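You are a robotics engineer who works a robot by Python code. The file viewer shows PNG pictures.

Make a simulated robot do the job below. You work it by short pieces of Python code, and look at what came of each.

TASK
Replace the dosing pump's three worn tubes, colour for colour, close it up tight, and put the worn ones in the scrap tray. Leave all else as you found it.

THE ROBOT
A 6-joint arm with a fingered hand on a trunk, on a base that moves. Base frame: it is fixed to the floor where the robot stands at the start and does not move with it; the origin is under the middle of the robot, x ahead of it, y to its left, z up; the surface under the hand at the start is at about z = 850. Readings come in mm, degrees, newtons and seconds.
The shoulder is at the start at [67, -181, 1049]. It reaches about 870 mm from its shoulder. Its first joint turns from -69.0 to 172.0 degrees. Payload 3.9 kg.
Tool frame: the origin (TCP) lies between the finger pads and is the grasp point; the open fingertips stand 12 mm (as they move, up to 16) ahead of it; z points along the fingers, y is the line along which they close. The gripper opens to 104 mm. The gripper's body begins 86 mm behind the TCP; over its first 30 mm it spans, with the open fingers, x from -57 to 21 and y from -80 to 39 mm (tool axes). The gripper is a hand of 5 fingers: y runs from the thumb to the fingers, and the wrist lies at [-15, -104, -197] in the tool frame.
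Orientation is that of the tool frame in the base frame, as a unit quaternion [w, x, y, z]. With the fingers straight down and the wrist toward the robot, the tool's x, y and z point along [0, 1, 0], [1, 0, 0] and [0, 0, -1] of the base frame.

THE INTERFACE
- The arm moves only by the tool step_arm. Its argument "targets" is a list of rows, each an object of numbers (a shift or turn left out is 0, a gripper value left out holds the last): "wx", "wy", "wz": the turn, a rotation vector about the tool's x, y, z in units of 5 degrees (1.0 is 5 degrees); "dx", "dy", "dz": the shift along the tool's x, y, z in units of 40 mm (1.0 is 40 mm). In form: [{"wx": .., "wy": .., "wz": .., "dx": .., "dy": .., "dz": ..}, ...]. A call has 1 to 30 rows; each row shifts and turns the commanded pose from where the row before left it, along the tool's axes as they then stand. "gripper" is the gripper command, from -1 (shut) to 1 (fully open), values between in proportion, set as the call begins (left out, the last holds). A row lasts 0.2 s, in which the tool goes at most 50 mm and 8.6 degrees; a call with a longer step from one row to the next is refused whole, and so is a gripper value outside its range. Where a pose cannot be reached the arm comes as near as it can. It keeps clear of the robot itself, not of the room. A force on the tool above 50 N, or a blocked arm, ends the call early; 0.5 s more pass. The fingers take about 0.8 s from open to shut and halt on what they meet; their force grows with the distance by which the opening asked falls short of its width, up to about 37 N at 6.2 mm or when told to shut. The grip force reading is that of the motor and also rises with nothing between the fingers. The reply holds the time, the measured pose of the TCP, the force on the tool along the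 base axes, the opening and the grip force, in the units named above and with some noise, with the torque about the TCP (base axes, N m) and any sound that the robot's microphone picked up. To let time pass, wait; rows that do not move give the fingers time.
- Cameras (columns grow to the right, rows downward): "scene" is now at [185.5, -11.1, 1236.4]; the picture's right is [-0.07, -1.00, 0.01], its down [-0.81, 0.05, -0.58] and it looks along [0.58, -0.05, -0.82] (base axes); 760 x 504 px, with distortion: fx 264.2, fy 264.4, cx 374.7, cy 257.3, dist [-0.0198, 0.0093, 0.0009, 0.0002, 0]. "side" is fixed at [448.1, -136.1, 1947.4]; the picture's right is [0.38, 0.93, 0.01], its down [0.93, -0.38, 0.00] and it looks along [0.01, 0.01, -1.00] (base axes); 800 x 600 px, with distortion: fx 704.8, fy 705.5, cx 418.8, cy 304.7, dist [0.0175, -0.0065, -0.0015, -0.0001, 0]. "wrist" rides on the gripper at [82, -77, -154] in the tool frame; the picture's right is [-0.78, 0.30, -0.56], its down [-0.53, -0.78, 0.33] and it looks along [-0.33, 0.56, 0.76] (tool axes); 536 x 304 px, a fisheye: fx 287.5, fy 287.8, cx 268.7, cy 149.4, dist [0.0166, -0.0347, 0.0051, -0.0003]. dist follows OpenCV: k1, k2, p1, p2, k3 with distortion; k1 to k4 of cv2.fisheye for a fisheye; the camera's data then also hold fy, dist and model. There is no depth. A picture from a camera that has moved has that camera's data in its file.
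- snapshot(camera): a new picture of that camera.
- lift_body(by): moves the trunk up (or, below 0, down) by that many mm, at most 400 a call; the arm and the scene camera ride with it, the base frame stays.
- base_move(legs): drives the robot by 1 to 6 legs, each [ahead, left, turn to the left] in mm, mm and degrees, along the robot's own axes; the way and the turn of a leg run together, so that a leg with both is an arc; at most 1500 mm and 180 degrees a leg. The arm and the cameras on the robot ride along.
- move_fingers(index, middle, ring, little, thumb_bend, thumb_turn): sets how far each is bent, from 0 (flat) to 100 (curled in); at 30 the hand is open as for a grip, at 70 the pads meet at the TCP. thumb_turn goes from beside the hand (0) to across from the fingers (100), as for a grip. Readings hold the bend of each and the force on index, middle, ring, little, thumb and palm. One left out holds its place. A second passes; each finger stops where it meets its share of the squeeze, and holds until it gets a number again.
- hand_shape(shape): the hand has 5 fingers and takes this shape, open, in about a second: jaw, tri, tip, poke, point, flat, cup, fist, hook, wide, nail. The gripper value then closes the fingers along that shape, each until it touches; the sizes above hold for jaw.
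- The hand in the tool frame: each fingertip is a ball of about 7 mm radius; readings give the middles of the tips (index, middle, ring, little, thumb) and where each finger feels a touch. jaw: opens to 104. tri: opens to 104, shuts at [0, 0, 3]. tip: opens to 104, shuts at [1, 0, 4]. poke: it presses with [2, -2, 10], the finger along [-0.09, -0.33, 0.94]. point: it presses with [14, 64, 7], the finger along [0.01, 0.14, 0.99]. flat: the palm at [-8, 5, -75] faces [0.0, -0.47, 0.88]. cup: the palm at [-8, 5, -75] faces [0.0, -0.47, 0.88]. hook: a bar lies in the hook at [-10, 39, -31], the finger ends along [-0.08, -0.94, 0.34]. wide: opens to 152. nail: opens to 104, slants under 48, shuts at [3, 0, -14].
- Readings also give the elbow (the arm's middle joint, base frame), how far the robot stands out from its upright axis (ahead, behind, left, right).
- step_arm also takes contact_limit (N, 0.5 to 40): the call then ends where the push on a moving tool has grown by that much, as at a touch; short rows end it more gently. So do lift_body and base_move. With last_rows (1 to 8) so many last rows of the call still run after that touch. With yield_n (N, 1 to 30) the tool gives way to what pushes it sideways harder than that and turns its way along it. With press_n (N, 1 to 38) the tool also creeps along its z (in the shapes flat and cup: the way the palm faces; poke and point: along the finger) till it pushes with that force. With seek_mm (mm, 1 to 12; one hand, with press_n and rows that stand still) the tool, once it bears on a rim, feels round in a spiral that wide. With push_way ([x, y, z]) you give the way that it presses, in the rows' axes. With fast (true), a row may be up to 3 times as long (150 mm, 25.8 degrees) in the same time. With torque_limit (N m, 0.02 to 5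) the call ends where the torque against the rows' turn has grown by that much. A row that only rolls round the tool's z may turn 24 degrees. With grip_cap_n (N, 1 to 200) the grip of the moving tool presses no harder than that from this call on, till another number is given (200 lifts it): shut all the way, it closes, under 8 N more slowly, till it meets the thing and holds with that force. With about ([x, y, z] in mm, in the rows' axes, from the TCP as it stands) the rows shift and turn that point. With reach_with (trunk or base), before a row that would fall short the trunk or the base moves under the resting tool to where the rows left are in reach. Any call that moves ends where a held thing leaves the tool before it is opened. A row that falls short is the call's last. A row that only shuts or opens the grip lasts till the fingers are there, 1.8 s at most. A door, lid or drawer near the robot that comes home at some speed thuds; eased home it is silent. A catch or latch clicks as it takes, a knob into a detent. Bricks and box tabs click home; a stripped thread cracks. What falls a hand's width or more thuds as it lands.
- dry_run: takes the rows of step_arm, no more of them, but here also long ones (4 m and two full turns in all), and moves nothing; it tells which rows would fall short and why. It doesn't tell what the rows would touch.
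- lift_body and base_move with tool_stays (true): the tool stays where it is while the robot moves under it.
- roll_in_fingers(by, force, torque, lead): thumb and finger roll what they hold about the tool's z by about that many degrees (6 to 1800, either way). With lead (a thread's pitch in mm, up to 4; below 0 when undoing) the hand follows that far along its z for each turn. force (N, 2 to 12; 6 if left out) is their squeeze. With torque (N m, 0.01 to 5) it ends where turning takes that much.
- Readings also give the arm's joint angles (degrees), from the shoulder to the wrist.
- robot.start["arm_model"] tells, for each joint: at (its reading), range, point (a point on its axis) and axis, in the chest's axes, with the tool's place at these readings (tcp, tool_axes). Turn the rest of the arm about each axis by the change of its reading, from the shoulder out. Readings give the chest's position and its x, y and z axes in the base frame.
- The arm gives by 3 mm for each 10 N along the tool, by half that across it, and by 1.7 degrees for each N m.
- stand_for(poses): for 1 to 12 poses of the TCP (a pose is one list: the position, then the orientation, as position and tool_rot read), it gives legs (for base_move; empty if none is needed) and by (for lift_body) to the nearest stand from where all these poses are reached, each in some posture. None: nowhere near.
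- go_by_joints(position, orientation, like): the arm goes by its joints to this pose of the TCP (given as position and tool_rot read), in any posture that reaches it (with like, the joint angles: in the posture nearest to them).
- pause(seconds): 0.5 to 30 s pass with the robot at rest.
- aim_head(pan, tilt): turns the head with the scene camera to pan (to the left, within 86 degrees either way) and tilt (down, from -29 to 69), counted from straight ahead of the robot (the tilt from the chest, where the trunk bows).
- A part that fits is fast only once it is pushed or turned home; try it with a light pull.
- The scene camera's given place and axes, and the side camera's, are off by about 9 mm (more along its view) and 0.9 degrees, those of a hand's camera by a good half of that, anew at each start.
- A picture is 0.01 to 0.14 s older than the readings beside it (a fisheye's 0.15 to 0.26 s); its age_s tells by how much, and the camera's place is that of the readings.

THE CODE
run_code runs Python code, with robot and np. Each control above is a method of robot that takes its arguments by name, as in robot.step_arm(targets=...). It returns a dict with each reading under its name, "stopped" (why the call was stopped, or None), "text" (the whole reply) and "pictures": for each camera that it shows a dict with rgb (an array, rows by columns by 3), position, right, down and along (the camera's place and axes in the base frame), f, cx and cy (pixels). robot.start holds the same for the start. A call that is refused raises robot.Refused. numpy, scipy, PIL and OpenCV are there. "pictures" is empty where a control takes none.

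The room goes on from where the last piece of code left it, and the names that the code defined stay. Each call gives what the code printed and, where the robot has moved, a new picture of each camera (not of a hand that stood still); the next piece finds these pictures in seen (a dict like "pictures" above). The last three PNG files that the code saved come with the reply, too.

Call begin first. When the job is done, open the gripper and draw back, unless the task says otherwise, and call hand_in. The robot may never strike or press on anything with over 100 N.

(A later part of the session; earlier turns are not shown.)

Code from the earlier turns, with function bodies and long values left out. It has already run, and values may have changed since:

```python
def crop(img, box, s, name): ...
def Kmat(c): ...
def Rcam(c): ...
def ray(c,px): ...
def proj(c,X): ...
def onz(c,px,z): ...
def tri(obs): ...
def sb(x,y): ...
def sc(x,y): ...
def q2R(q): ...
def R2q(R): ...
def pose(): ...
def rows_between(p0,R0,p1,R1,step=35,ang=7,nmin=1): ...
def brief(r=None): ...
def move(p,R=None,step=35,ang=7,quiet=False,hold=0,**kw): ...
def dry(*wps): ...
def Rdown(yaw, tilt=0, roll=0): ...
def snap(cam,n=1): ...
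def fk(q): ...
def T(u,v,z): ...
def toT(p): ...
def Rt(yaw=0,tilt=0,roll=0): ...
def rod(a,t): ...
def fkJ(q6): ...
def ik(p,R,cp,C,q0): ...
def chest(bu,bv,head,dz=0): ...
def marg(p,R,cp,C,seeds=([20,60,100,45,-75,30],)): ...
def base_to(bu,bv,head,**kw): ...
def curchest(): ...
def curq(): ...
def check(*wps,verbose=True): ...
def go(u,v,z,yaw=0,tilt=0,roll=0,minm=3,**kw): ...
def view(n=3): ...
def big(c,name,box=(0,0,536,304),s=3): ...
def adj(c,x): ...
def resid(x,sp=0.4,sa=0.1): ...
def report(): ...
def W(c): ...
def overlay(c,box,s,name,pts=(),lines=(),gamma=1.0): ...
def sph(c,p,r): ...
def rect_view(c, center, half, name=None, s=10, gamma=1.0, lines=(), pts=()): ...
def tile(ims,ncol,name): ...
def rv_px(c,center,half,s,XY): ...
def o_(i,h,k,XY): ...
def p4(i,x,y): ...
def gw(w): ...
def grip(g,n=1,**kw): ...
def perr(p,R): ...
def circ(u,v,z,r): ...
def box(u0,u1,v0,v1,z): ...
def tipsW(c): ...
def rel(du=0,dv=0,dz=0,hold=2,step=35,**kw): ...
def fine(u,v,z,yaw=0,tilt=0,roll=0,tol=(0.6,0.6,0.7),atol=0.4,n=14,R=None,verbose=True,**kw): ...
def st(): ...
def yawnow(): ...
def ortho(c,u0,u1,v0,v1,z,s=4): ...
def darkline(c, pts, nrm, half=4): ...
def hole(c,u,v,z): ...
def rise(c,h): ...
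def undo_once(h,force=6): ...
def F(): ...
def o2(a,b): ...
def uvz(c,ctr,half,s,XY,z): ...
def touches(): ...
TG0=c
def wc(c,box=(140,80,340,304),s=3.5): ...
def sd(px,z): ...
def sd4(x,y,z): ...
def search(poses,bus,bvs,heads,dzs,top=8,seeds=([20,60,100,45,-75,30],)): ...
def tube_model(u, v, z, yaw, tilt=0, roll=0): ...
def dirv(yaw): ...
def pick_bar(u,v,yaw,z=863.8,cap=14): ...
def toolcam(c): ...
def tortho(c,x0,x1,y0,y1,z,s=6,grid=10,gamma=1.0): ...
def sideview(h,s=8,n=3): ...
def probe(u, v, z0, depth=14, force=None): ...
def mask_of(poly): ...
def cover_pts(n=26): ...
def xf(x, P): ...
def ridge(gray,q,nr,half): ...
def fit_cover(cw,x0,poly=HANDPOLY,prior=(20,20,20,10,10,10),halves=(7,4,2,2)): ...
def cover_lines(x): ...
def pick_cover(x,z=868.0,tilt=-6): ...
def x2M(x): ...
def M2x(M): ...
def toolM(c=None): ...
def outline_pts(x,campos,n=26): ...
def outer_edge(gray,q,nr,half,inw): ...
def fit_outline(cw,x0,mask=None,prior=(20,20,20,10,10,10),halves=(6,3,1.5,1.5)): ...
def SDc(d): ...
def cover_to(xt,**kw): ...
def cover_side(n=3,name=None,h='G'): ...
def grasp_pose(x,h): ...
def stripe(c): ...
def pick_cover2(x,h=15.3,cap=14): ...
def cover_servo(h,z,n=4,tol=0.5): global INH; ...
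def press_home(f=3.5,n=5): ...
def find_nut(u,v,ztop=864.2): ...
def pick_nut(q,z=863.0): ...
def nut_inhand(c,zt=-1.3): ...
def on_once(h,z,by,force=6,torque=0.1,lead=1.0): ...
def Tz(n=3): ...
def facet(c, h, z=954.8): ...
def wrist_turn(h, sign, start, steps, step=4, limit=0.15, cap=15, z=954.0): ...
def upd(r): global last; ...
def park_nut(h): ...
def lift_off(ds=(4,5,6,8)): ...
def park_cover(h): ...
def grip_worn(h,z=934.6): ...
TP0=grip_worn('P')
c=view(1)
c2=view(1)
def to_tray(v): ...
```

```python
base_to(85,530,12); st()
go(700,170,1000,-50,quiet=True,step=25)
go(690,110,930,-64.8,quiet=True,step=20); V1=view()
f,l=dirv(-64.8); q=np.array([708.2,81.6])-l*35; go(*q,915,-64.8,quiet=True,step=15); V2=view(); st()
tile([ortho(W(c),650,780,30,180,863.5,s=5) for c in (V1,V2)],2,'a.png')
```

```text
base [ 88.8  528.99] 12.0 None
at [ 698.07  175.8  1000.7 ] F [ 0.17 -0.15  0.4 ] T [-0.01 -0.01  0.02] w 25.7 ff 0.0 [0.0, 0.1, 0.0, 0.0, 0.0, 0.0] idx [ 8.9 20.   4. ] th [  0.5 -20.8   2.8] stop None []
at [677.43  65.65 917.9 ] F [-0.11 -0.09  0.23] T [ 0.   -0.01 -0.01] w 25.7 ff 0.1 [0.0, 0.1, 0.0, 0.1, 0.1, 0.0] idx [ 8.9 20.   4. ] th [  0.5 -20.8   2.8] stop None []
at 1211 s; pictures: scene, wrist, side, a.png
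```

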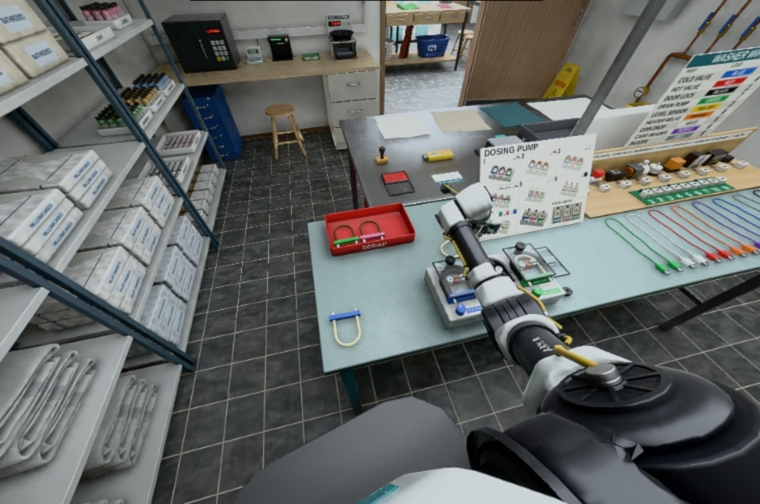

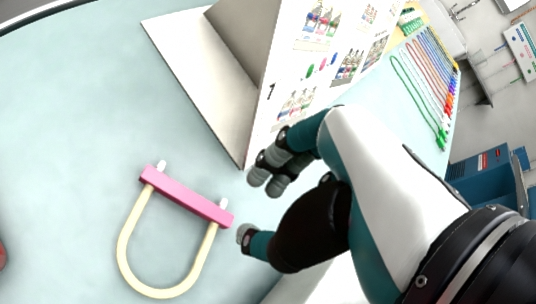

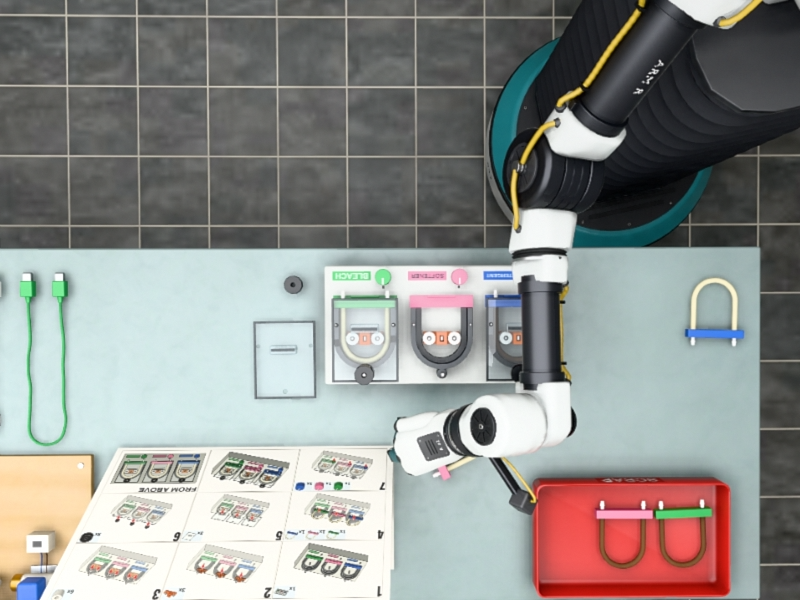

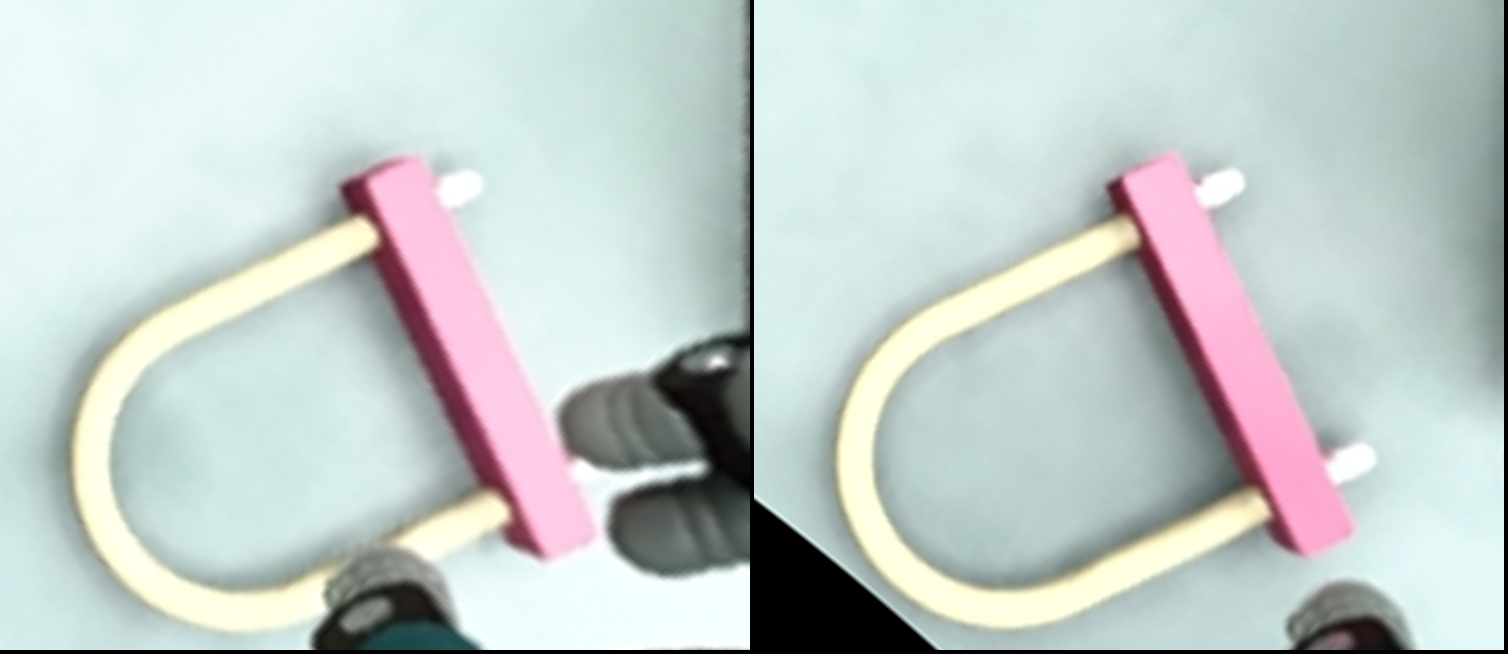

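```python
NP0=pick_bar(708.8,83.2,-64.5,z=862.8)
rel(0,0,12,step=4); st(); c=view(1); upd(robot.pause(seconds=1.5)); c2=view(1); st()
tile([wc(x,(130,120,330,304),2.5) for x in (NP0,c,c2)],3,'a.png')
```

```text
fine 3 at [709.41  82.35 878.9 ] err [-0.26  0.13 -0.9 ] [ 0.2  -0.16 -0.4 ] F [0.06 0.21 0.14] None
fine 5 at [709.19  81.82 862.4 ] err [-0.04  0.65  0.4 ] [-0.15  0.06  0.18] F [-0.27 -0.48  1.61] None
at [709.19  81.82 862.4 ] F [-0.27 -0.48  1.61] T [ 0.01 -0.04 -0.03] w 24.9 ff 0.1 [1.2, 0.0, 0.0, 0.1, 0.1, 0.0] idx [ 7.8 19.1  3.7] th [  0.5 -19.9   2.4] stop None ['touch: [[10.8, 20.6, 12.3], -, -, -, -]']
at [709.43  81.49 862.5 ] F [ 0.17 -0.13  1.56] T [ 0.01 -0.04 -0.01] w 8.1 ff 6.3 [5.6, 2.4, 0.0, 0.1, 6.4, 0.1] idx [8.8 8.5 4.3] th [  0.2 -13.6   3.2] stop None ['touch: [[7.3, 6.2, 7.4], [-8.7, 4.5, 3.1], -, -, [-0.3, -8.4, 3.7]]']
at [709.15  81.92 862.4 ] F [-0.03 -0.03  0.84] T [ 0.02  0.02 -0.04] w 7.2 ff 13.9 [7.2, 5.9, 0.0, 0.1, 13.4, 0.0] idx [8.8 8.5 4.3] th [ -0.3 -12.7   3.2] stop None ['touch: [[9.9, 4.3, 3.9], [-9.1, 4.8, 4.0], -, -, [0.1, -8.4, 2.6]]']
['touch: [[9.9, 4.3, 3.9], [-9.1, 4.8, 4.0], -, -, [0.1, -8.4, 2.6]]'] [[8.8, 8.5, 4.3], [-9.7, 10.4, 4.5], [-0.3, -12.7, 3.2]]
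at [710.43  82.22 873.4 ] F [-0.22 -0.07 -0.28] T [-0.01 -0.03  0.  ] w 7.2 ff 14.1 [6.9, 5.9, 0.0, 0.0, 12.8, 0.1] idx [8.8 8.5 4.3] th [ -0.3 -12.7   3.2] stop None ['touch: [[9.2, 4.7, 3.9], [-9.1, 5.3, 3.6], -, -, [-0.1, -7.9, 2.9]]']
at [710.54  82.48 873.3 ] F [ 0.18 -0.13 -0.08] T [-0.01 -0.    0.  ] w 7.2 ff 14.0 [6.9, 5.9, 0.0, 0.0, 12.8, 0.0] idx [8.8 8.5 4.3] th [ -0.3 -12.7   3.2] stop None ['touch: [[8.5, 4.0, 4.4], [-9.2, 5.0, 3.5], -, -, [-0.2, -7.5, 3.5]]']
at 1227 s; pictures: scene, wrist, side, a.png
```

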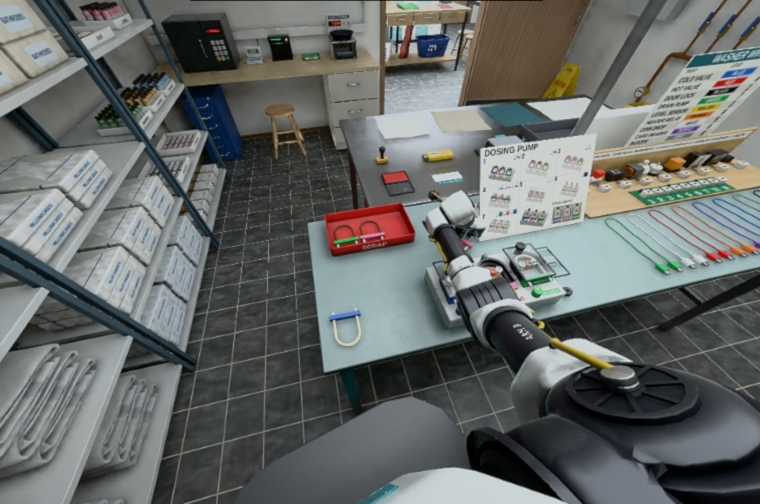

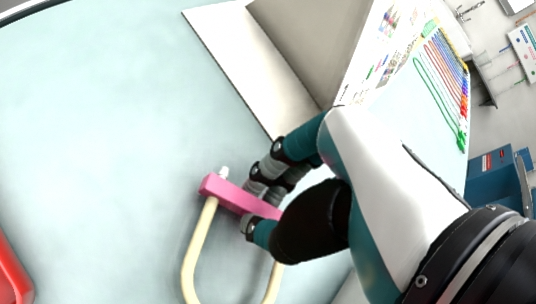

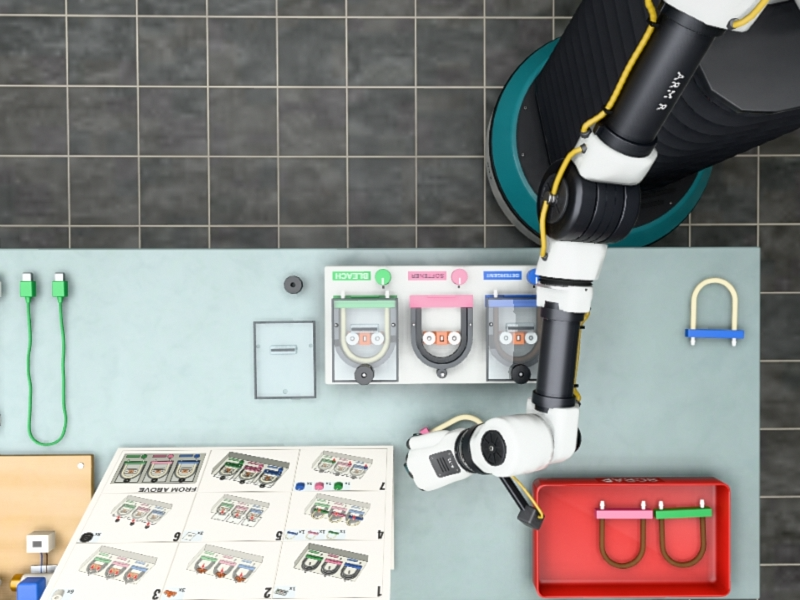

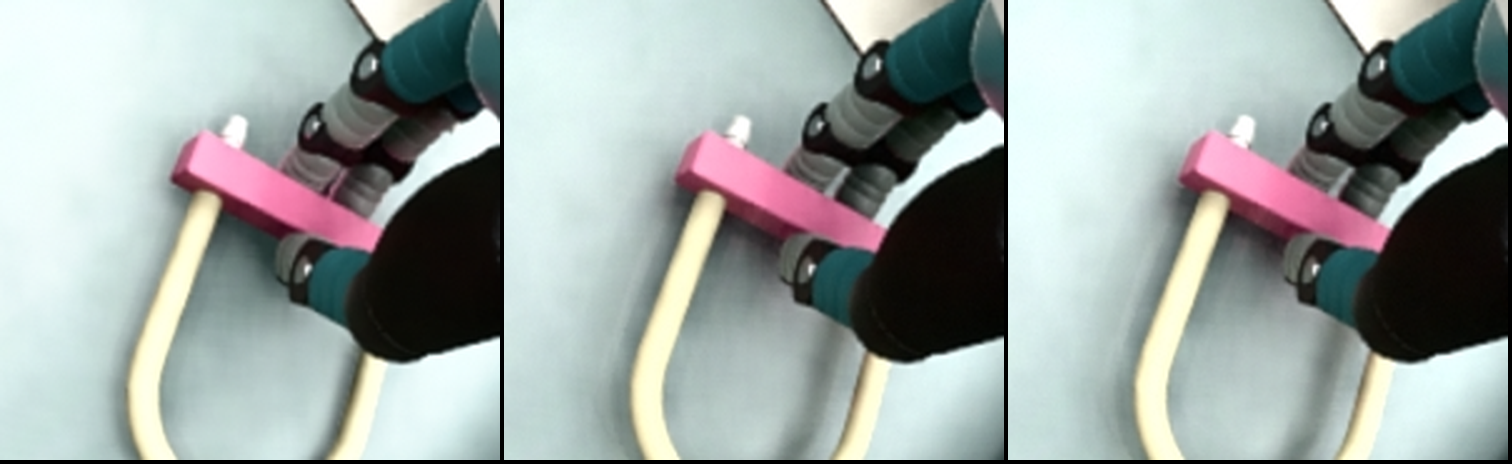

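```python
cp,C=chest(30,760,0,65)
for z in (864,950): print(marg(T(605,370,z),Rt(-92),cp,C))
go(705,110,930,-64.5,quiet=True,step=15); go(700,160,995,-64.5,quiet=True,step=15); st()
base_to(30,760,0); st()
go(605,370,985,-92,quiet=True,step=20); go(605,370,885,-92,quiet=True,step=15); st()
r=rel(0,0,-26,step=2,contact_limit=2.5); st(); assert r['stopped']
grip(gw(26),2); rel(0,0,40,step=8); go(590,370,1000,-50,quiet=True); st()
```

```text
(np.float64(27.983901803852554), array([ 47.34,   5.01,  31.3 , -34.07, -78.55,  95.65]))
(np.float64(22.019626261319374), array([ 46.12,   5.59,  49.97, -32.86, -92.95,  85.72]))
at [701.89 158.36 996.8 ] F [-0.06  0.41  0.  ] T [ 0.02 -0.02  0.  ] w 7.0 ff 13.9 [7.6, 6.4, 0.1, 0.1, 14.1, 0.0] idx [8.8 8.5 4.3] th [ -0.3 -12.7   3.2] stop None ['touch: [[8.3, 3.7, 4.2], [-9.0, 4.3, 4.6], -, -, [1.1, -7.7, 2.9]]']
base [ 24.32 767.6 ] -0.6000000000000014 None
at [548.67 270.64 996.8 ] F [-0.26  0.11 -0.2 ] T [ 0.   -0.01 -0.01] w 7.0 ff 14.3 [7.6, 6.4, 0.0, 0.1, 13.9, 0.1] idx [8.8 8.5 4.3] th [ -0.3 -12.7   3.2] stop None ['touch: [[9.1, 4.2, 3.6], [-8.8, 5.2, 4.2], -, -, [0.3, -8.2, 3.4]]']
at [605.6  368.39 885.1 ] F [0.37 0.69 0.7 ] T [0. 0. 0.] w 7.3 ff 13.9 [7.6, 6.7, 0.0, 0.0, 14.3, 0.1] idx [8.8 8.5 4.3] th [  1.3 -12.7   1.9] stop None ['touch: [[8.7, 4.4, 3.4], [-7.9, 5.2, 3.6], -, -, [1.5, -8.1, 3.9]]']
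at [606.73 369.6  861.8 ] F [-0.67 -0.49  1.8 ] T [ 0.   -0.05  0.01] w 6.1 ff 13.7 [8.7, 6.0, 0.1, 0.1, 13.4, 0.0] idx [9.7 8.5 5.8] th [  0.1 -12.8   3.7] stop stopped in row 14: the force on the tool changed by as much as was asked; the commanded pose now lies on the row's line, as far along as the tool got ['touch: [[8.9, 5.5, 5.6], [-8.7, 5.6, 2.7], -, -, [0.2, -8.3, 3.1]]']
at [ 590.38  371.08 1001.7 ] F [-0.78 -0.21 -0.3 ] T [ 0.   -0.05  0.03] w 24.4 ff 0.1 [0.0, 0.0, 0.0, 0.0, 0.1, 0.1] idx [ 9.1 19.6  3.4] th [  0.  -21.1   2.7] stop None []
at 1245 s; pictures: scene, wrist, side
```

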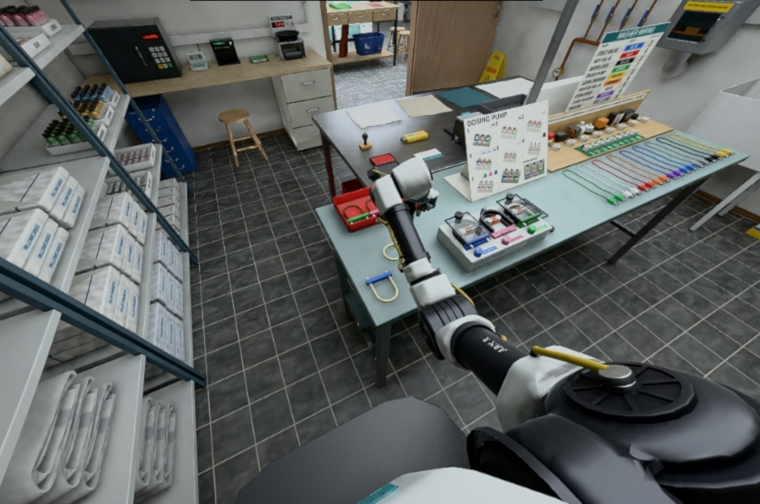

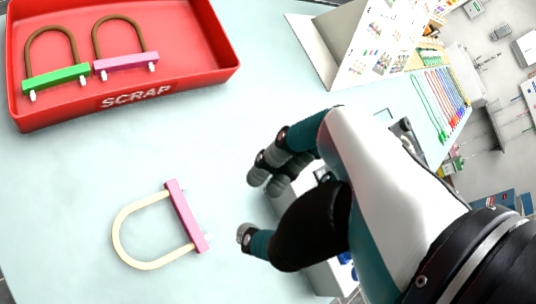

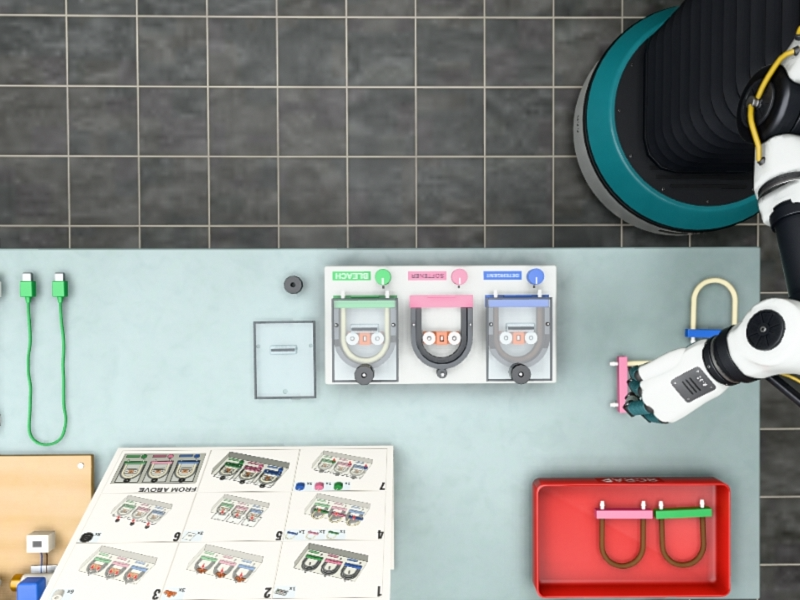

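```python
go(560,400,1020,0,quiet=True)
base_to(-20,340,45); st()
go(610,372,980,88,quiet=True)
f,l=dirv(88)
q=np.array([606,370])+f*10-l*45; go(*q,915,88,quiet=True); V1=view()
q=np.array([606,370])+f*35-l*70; go(*q,935,88,quiet=True); V2=view(); st()
tile([ortho(W(c),545,665,340,480,863.5,s=5) for c in (V1,V2)],2,'a.png')
```

```text
base [-14.93 342.87] 44.8 None
at [ 618.07  466.72 1018.4 ] F [-0.15 -0.17 -0.1 ] T [-0.05 -0.04  0.02] w 24.4 ff 0.0 [0.0, 0.0, 0.0, 0.0, 0.0, 0.0] idx [ 9.1 19.6  3.4] th [  0.  -21.1   2.7] stop None []
at [676.61 401.39 935.7 ] F [-0.15 -0.09 -0.22] T [-0.    0.01  0.  ] w 24.4 ff 0.2 [0.1, 0.1, 0.0, 0.0, 0.1, 0.0] idx [ 9.1 19.6  3.4] th [  0.  -21.1   2.7] stop None []
at 1258 s; pictures: scene, wrist, side, a.png
```

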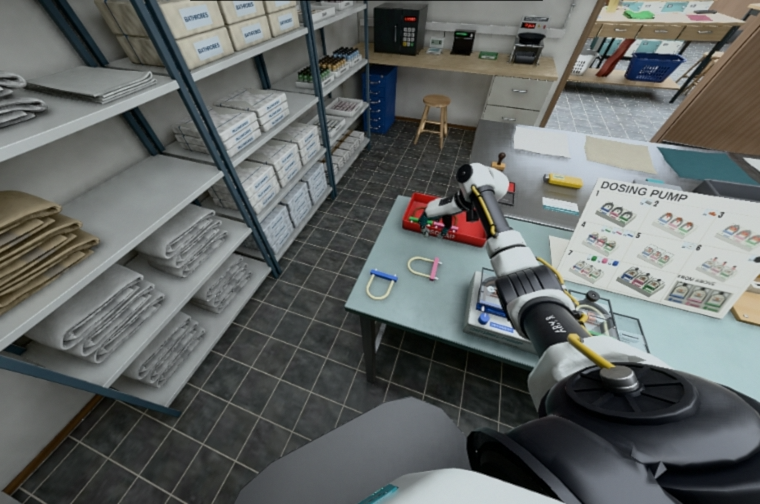

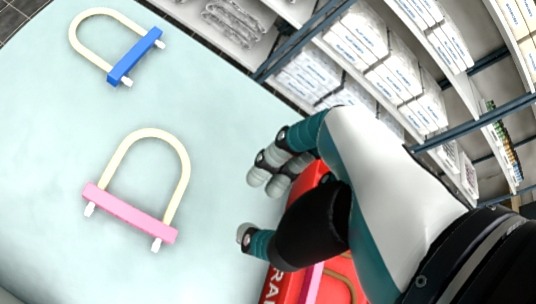

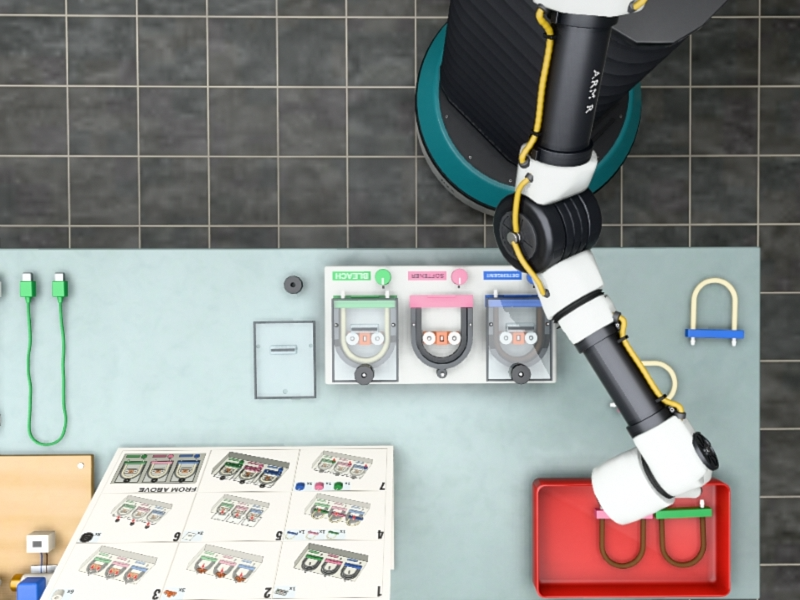

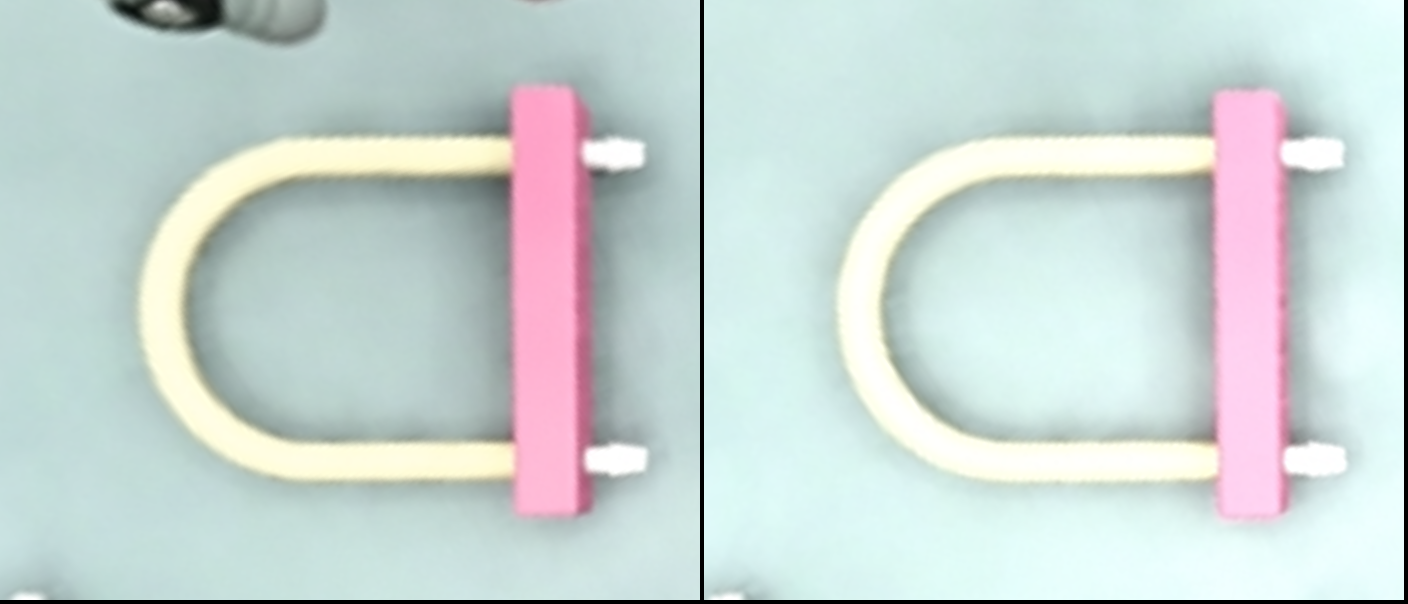

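```python
def pick_bar(u,v,yaw,z=863.4,cap=14,tilt=3.5):
    f,l=dirv(yaw); q=np.array([u,v])+f*0.8
    grip(gw(25))
    go(*q,905,yaw,tilt,quiet=True)
    fine(*q,878,yaw,tilt,tol=(1,1,1.5),n=6,verbose=False)
    r=fine(*q,z,yaw,tilt,contact_limit=3,tol=(0.7,0.7,0.6),n=10); st()
    r=grip(-1,5,grip_cap_n=6); r=grip(-1,3,grip_cap_n=cap); st(); touches()
    return view()
NP1=pick_bar(604.5,371.4,90.4)
rel(0,0,12,step=4); st(); c=view(1); upd(robot.pause(seconds=2)); c2=view(1); st()
tile([tortho(x,-30,60,-30,100,0.4,s=4) for x in (TG0,NP1,c,c2)],4,'a.png')
```

```text
fine 9 at [604.4  371.35 864.5 ] err [ 0.1   0.85 -1.1 ] [ 0.12 -0.01  0.08] F [-0.15  0.14 -0.56] None
at [604.4  371.35 864.5 ] F [-0.15  0.14 -0.56] T [0.01 0.   0.  ] w 24.7 ff 0.1 [0.0, 0.1, 0.0, 0.1, 0.1, 0.1] idx [ 8.6 19.8  4.1] th [  0.  -21.1   2.7] stop None []
at [604.4  371.35 864.6 ] F [-0.09 -0.19  0.3 ] T [ 0.04 -0.01 -0.02] w 5.1 ff 14.0 [8.4, 6.5, 0.0, 0.0, 14.7, 0.0] idx [9.7 9.3 4.8] th [ -1.9 -13.4   2.1] stop None ['touch: [[8.3, 3.8, 4.7], [-9.8, 5.9, 4.1], -, -, [0.1, -7.3, 3.2]]']
['touch: [[8.3, 3.8, 4.7], [-9.8, 5.9, 4.1], -, -, [0.1, -7.3, 3.2]]'] [[9.7, 9.3, 4.8], [-8.2, 10.1, 4.1], [-1.9, -13.4, 2.1]]
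at [604.46 370.41 874.6 ] F [-0.71 -0.24 -0.55] T [ 0.02  0.02 -0.02] w 4.8 ff 14.0 [8.7, 6.3, 0.0, 0.0, 15.0, 0.0] idx [9.7 9.3 4.8] th [ -0.4 -12.    3.2] stop None ['touch: [[10.5, 4.1, 4.9], [-10.5, 5.9, 4.1], -, -, [-0.2, -8.6, 2.7]]']
at [604.46 370.41 874.5 ] F [ 0.17  0.31 -0.14] T [0.04 0.01 0.01] w 5.6 ff 14.0 [8.7, 6.4, 0.0, 0.1, 15.2, 0.0] idx [8.7 9.  4.3] th [ -0.4 -12.    3.2] stop None ['touch: [[8.8, 4.9, 4.6], [-9.1, 6.1, 5.1], -, -, [-0.1, -7.9, 2.5]]']
at 1279 s; pictures: scene, wrist, side, a.png
```

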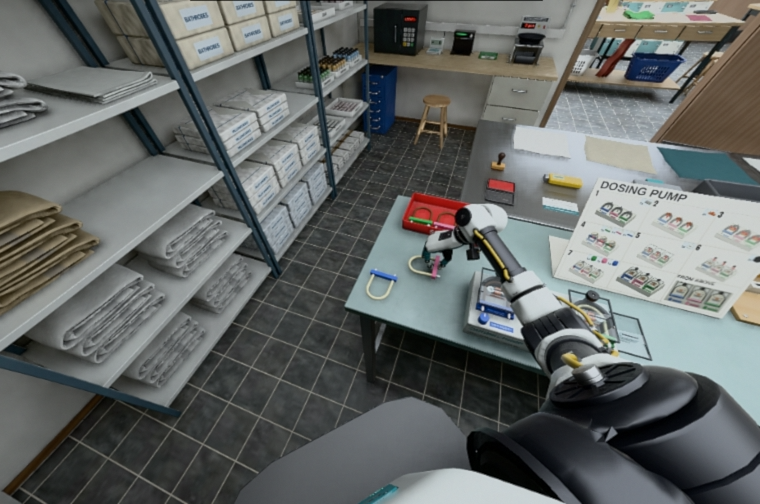

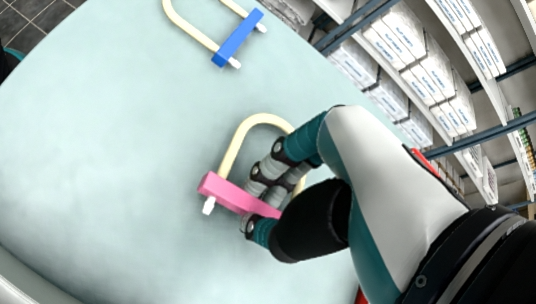

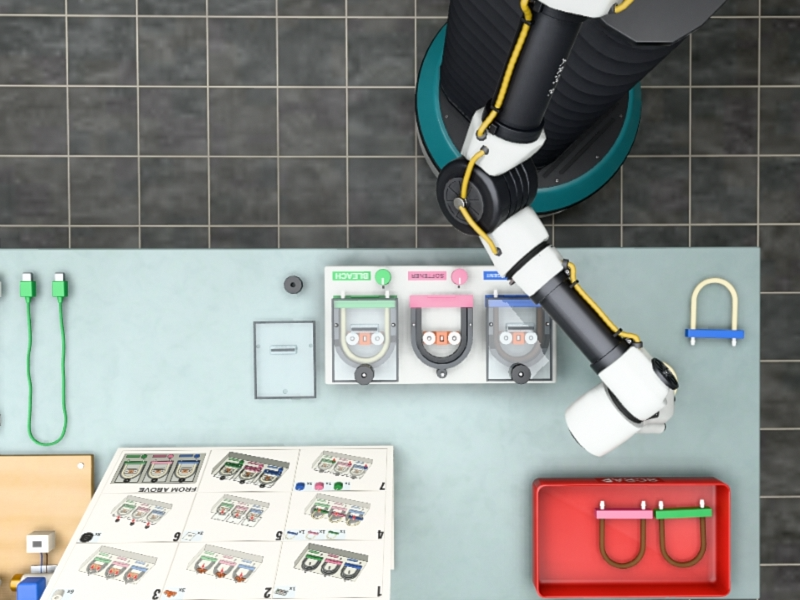

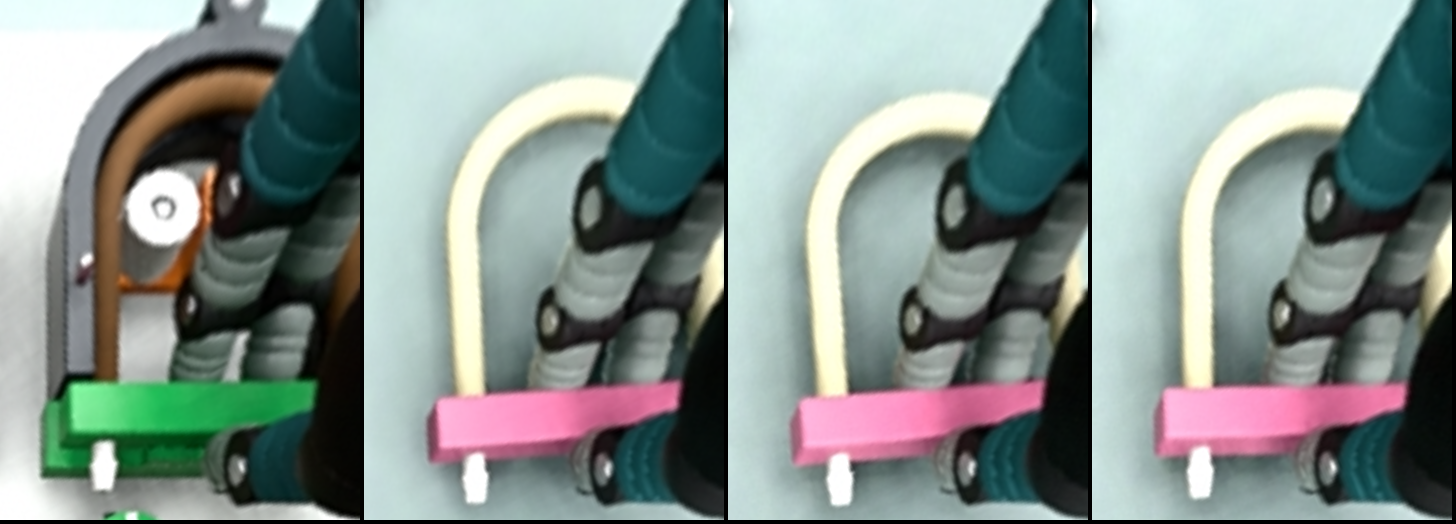

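```python
r=rel(0,0,-14,step=1.5,contact_limit=2.5); st()
grip(gw(24),2); st()
for i in range(5):
    if F()[2]>0.8 or toT(pose()[0])[2]<862.9: break
    rel(0,0,-0.7,hold=3); st()
r=grip(-1,5,grip_cap_n=6); r=grip(-1,3,grip_cap_n=14); st(); touches(); NP1=view()
rel(0,0,12,step=4); st(); c=view(1); upd(robot.pause(seconds=2)); c2=view(1); st()
tile([tortho(x,-30,60,-30,100,0.4,s=4) for x in (TG0,NP1,c,c2)],4,'a.png')
```

```text
at [604.58 373.04 862.2 ] F [-0.13  0.06 -0.3 ] T [ 0.02 -0.   -0.04] w 5.6 ff 13.5 [8.6, 6.6, 0.1, 0.0, 15.2, 0.0] idx [9.4 9.  4. ] th [ -0.4 -12.    3.2] stop stopped in row 11: the force on the tool changed by as much as was asked; the commanded pose now lies on the row's line, as far along as the tool got ['touch: [[10.0, 4.1, 4.7], [-8.6, 4.1, 4.2], -, -, [-0.2, -7.7, 2.7]]']
at [604.64 372.63 861.7 ] F [0.02 0.16 0.17] T [-0.01 -0.02  0.01] w 26.4 ff 0.0 [0.0, 0.1, 0.0, 0.0, 0.1, 0.0] idx [ 9.2 19.1  4.3] th [  0.7 -20.3   2.6] stop None []
at [604.56 372.82 861.9 ] F [-0.05  0.07  0.52] T [ 0.01 -0.04 -0.01] w 8.2 ff 13.9 [5.8, 6.9, 0.1, 0.1, 12.7, 0.0] idx [ 8.3 10.6  3.7] th [ -0.2 -13.2   3.2] stop None ['touch: [[7.1, 5.5, 4.5], [-9.1, 5.1, 4.0], -, -, [0.6, -7.9, 1.9]]']
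['touch: [[7.1, 5.5, 4.5], [-9.1, 5.1, 4.0], -, -, [0.6, -7.9, 1.9]]'] [[8.3, 10.6, 3.7], [-8.7, 9.7, 3.9], [-0.2, -13.2, 3.2]]
at [604.73 371.59 875.  ] F [-0.33 -0.18 -0.09] T [-0.02 -0.02  0.01] w 8.2 ff 13.9 [5.6, 7.4, 0.0, 0.0, 12.9, 0.1] idx [ 8.3 10.6  3.7] th [ -0.2 -13.2   3.2] stop None ['touch: [[7.9, 4.1, 4.2], [-8.0, 5.4, 4.0], -, -, [-0.3, -7.7, 2.4]]']
at [604.75 371.82 875.2 ] F [-0.17  0.03 -0.21] T [-0.01  0.02  0.05] w 8.0 ff 14.1 [5.2, 7.2, 0.1, 0.1, 12.5, 0.0] idx [ 8.3 10.6  3.7] th [ -0.2 -13.2   3.2] stop None ['touch: [[7.2, 5.5, 3.0], [-8.1, 5.5, 3.2], -, -, [0.0, -8.0, 2.5]]']
at 1291 s; pictures: scene, wrist, side, a.png
```

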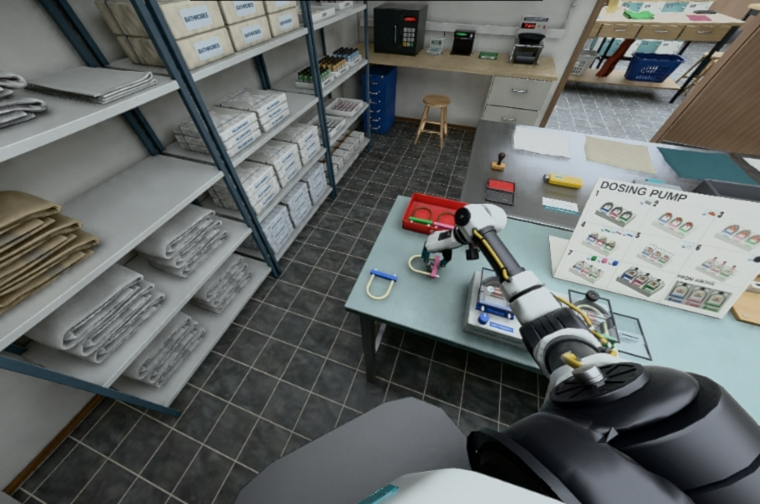

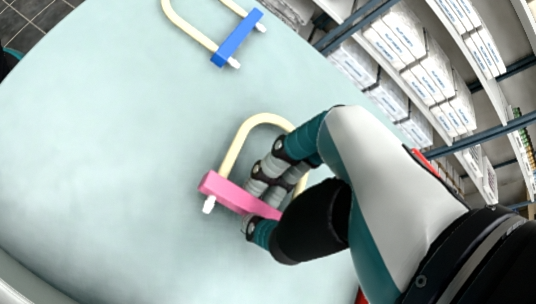

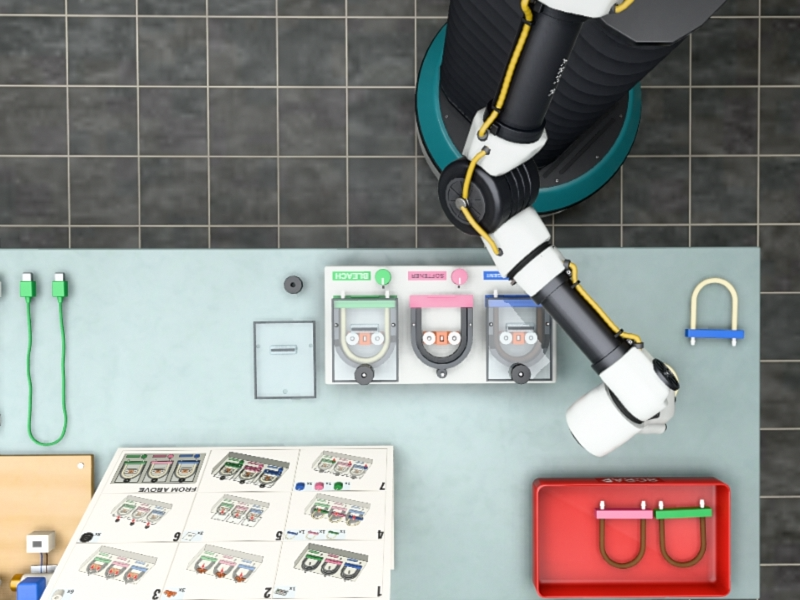

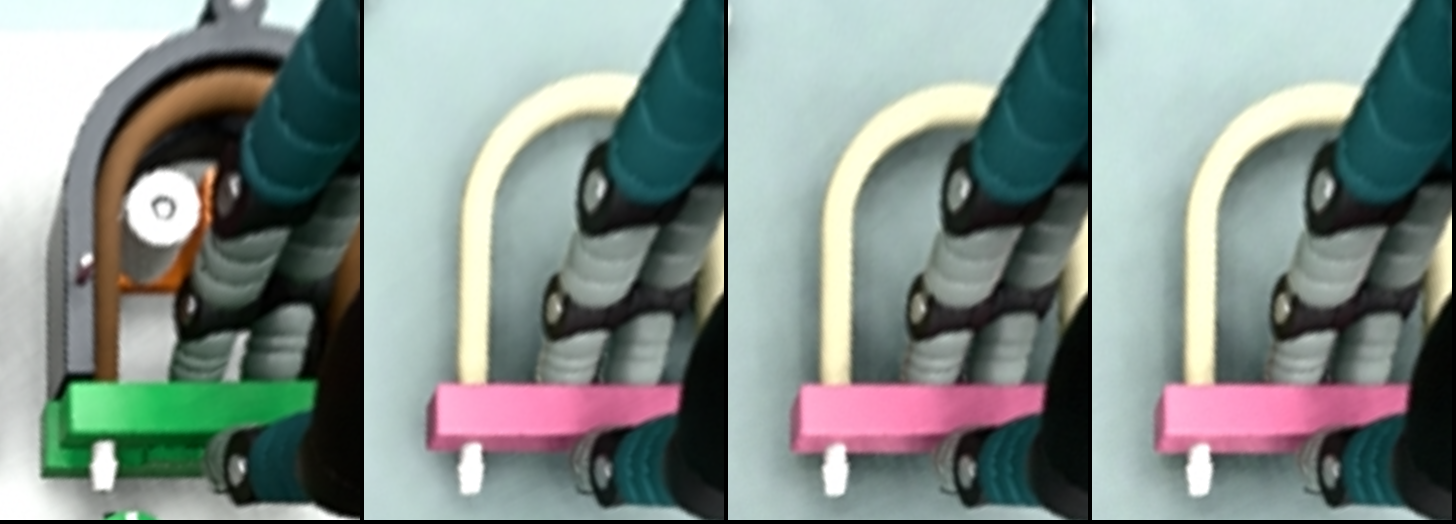

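```python
go(610,380,995,80,1,quiet=True,step=15); go(640,420,1000,40,0,quiet=True,step=20); st()
base_to(-72,338,10); st()
go(480,89,990,0,-2,quiet=True,step=20)
fine(476.8,89.6,952,0.3,-2,tol=(0.7,0.7,1.0),n=8,contact_limit=3,step=15); st()
c=view(2)
tile([tortho(c,-30,60,-30,100,0.4,s=8),sideview('P')],2,'a.png')
```

```text
at [641.04 420.02 999.8 ] F [0.32 0.02 0.2 ] T [-0.    0.06 -0.04] w 7.5 ff 13.9 [4.9, 7.5, 0.1, 0.1, 12.5, 0.0] idx [9.5 9.1 3.8] th [ -0.2 -13.2   3.2] stop None ['touch: [[8.6, 4.5, 3.5], [-8.1, 4.1, 3.5], -, -, [-0.1, -7.8, 2.3]]']
base [-70.29 339.49] 10.0 None
at [510.03  27.78 998.9 ] F [ 0.44  0.5  -0.5 ] T [-0.03  0.02  0.01] w 6.4 ff 13.9 [4.6, 7.4, 0.1, 0.0, 12.2, 0.0] idx [9.5 9.1 3.8] th [ -0.2 -13.2   3.2] stop None ['touch: [[9.7, 4.8, 5.1], [-8.4, 4.0, 3.5], -, -, [0.3, -7.6, 2.8]]']
fine 7 at [476.6   88.37 952.2 ] err [ 0.2   1.23 -0.2 ] [ 0.27  0.03 -0.19] F [ 0.24  0.03 -0.31] None
at [476.6   88.37 952.2 ] F [ 0.24  0.03 -0.31] T [-0.03 -0.    0.  ] w 6.4 ff 14.1 [4.7, 7.3, 0.0, 0.0, 12.0, 0.1] idx [9.5 9.1 3.8] th [ -0.2 -13.2   3.2] stop None ['touch: [[9.2, 5.3, 4.3], [-8.1, 4.0, 4.1], -, -, [-0.1, -8.3, 3.4]]']
at 1308 s; pictures: scene, wrist, side, a.png
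```

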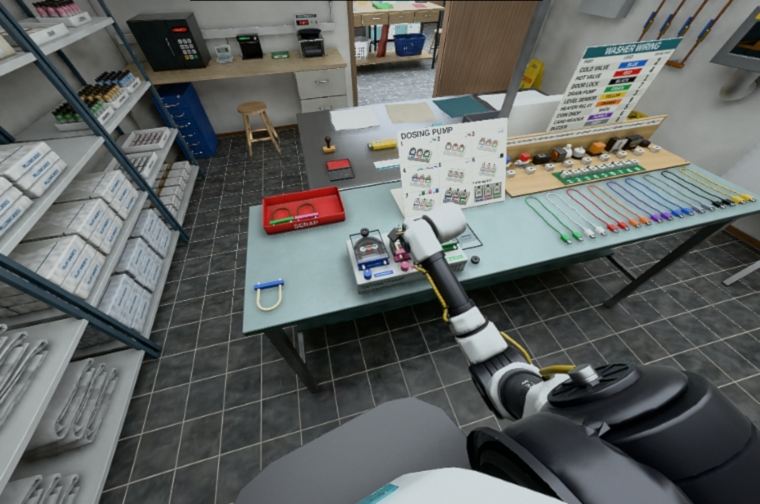

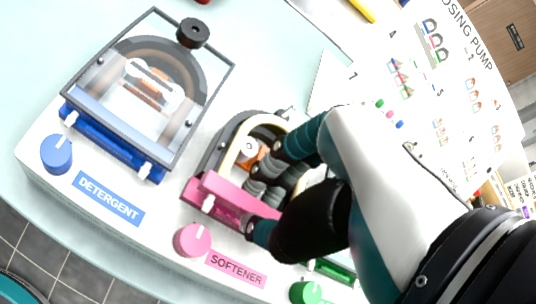

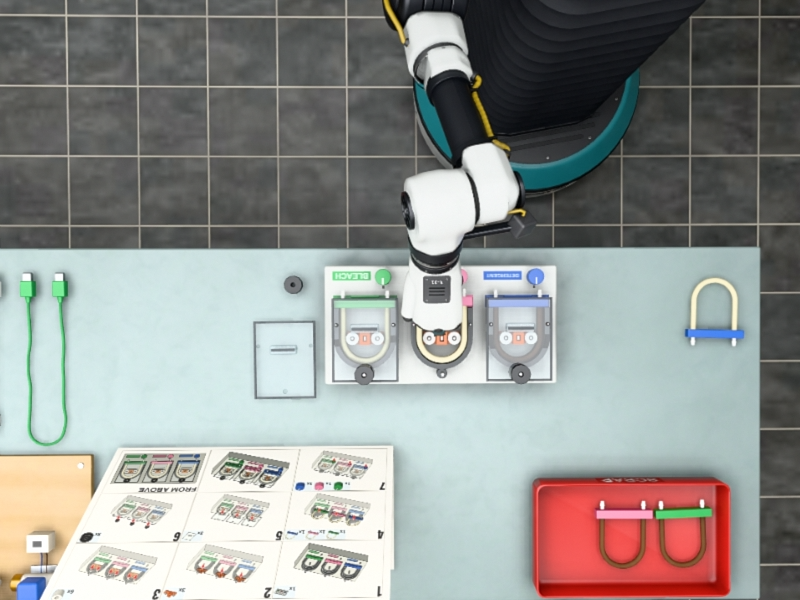

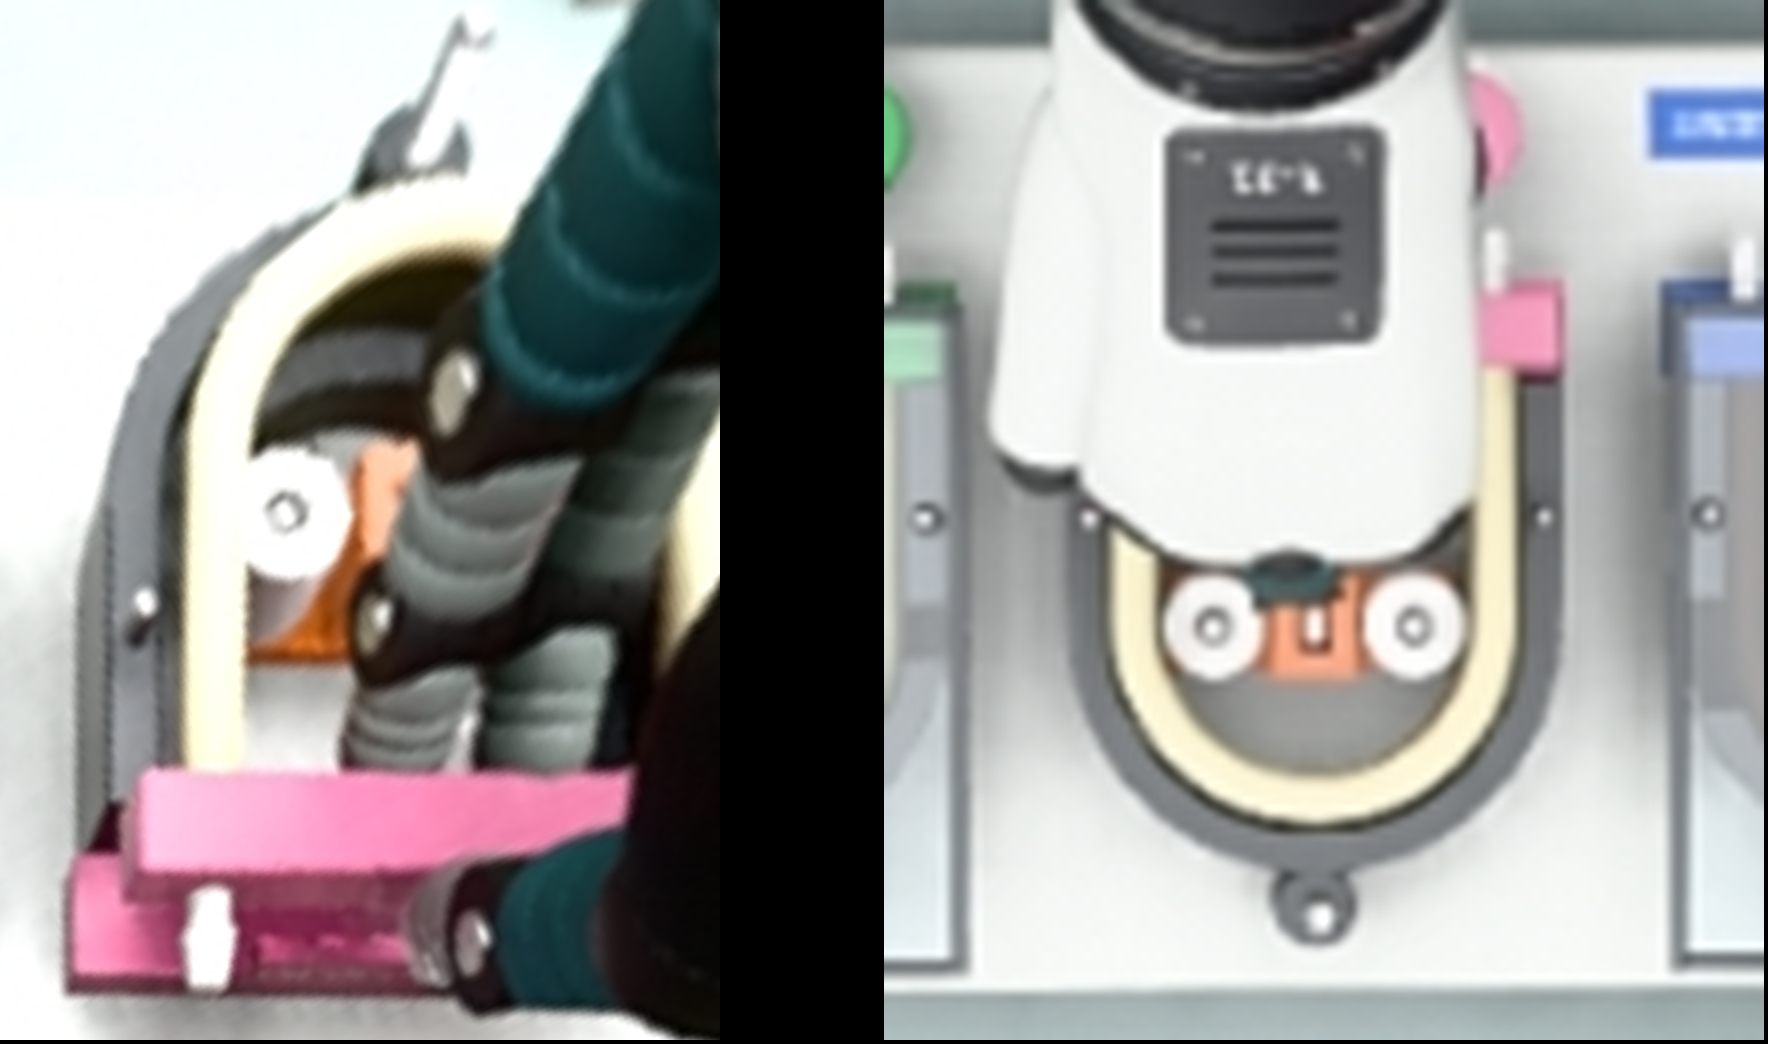

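```python
def insert_tube(h):
    r=rel(0.6,0.2,-10,step=1.5,contact_limit=3); st(); assert not r['stopped']
    for i in range(4):
        rel(0.6,0,0,hold=3)
        if F()[0]<-0.9: break
    st(); rel(-0.6,0,0)
    for i in range(10):
        rel(0,0,-1,hold=3)
        if F()[2]>2.0: break
    st(); touches()
    c=view(2); tile([tortho(c,-30,60,-30,100,0.4,s=8),sideview(h)],2,'a.png')
insert_tube('P')
```

```text
at [476.11  90.12 941.7 ] F [ 0.01 -0.03  0.1 ] T [0.   0.   0.03] w 6.1 ff 14.3 [4.5, 7.2, 0.1, 0.0, 11.7, 0.1] idx [7.7 8.9 3.3] th [ -0.2 -13.2   3.2] stop None ['touch: [[8.7, 3.7, 4.4], [-8.0, 3.6, 4.4], -, -, [-0.2, -8.4, 3.2]]']
at [478.93  90.07 942.8 ] F [ 0.08  0.2  -0.24] T [ 0.01  0.06 -0.01] w 7.2 ff 14.0 [4.6, 7.9, 0.1, 0.0, 12.6, 0.0] idx [7.5 9.  4. ] th [ -0.2 -13.2   3.2] stop None ['touch: [[8.8, 3.7, 3.9], [-7.5, 4.2, 4.6], -, -, [0.9, -7.4, 3.1]]']
at [479.67  90.37 936.6 ] F [0.26 2.36 2.39] T [-0.01  0.05  0.05] w 7.7 ff 14.2 [4.6, 8.1, 0.0, 0.0, 15.2, 0.0] idx [7.5 9.  4. ] th [  0.2 -13.    2.8] stop None ['touch: [[7.2, 3.9, 3.5], [-8.8, 3.5, 4.3], -, -, [0.6, -9.0, 4.7]]']
['touch: [[7.2, 3.9, 3.5], [-8.8, 3.5, 4.3], -, -, [0.6, -9.0, 4.7]]'] [[7.5, 9.0, 4.0], [-8.8, 8.6, 3.4], [0.2, -13.0, 2.8]]
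at 1321 s; pictures: scene, wrist, side, a.png
```

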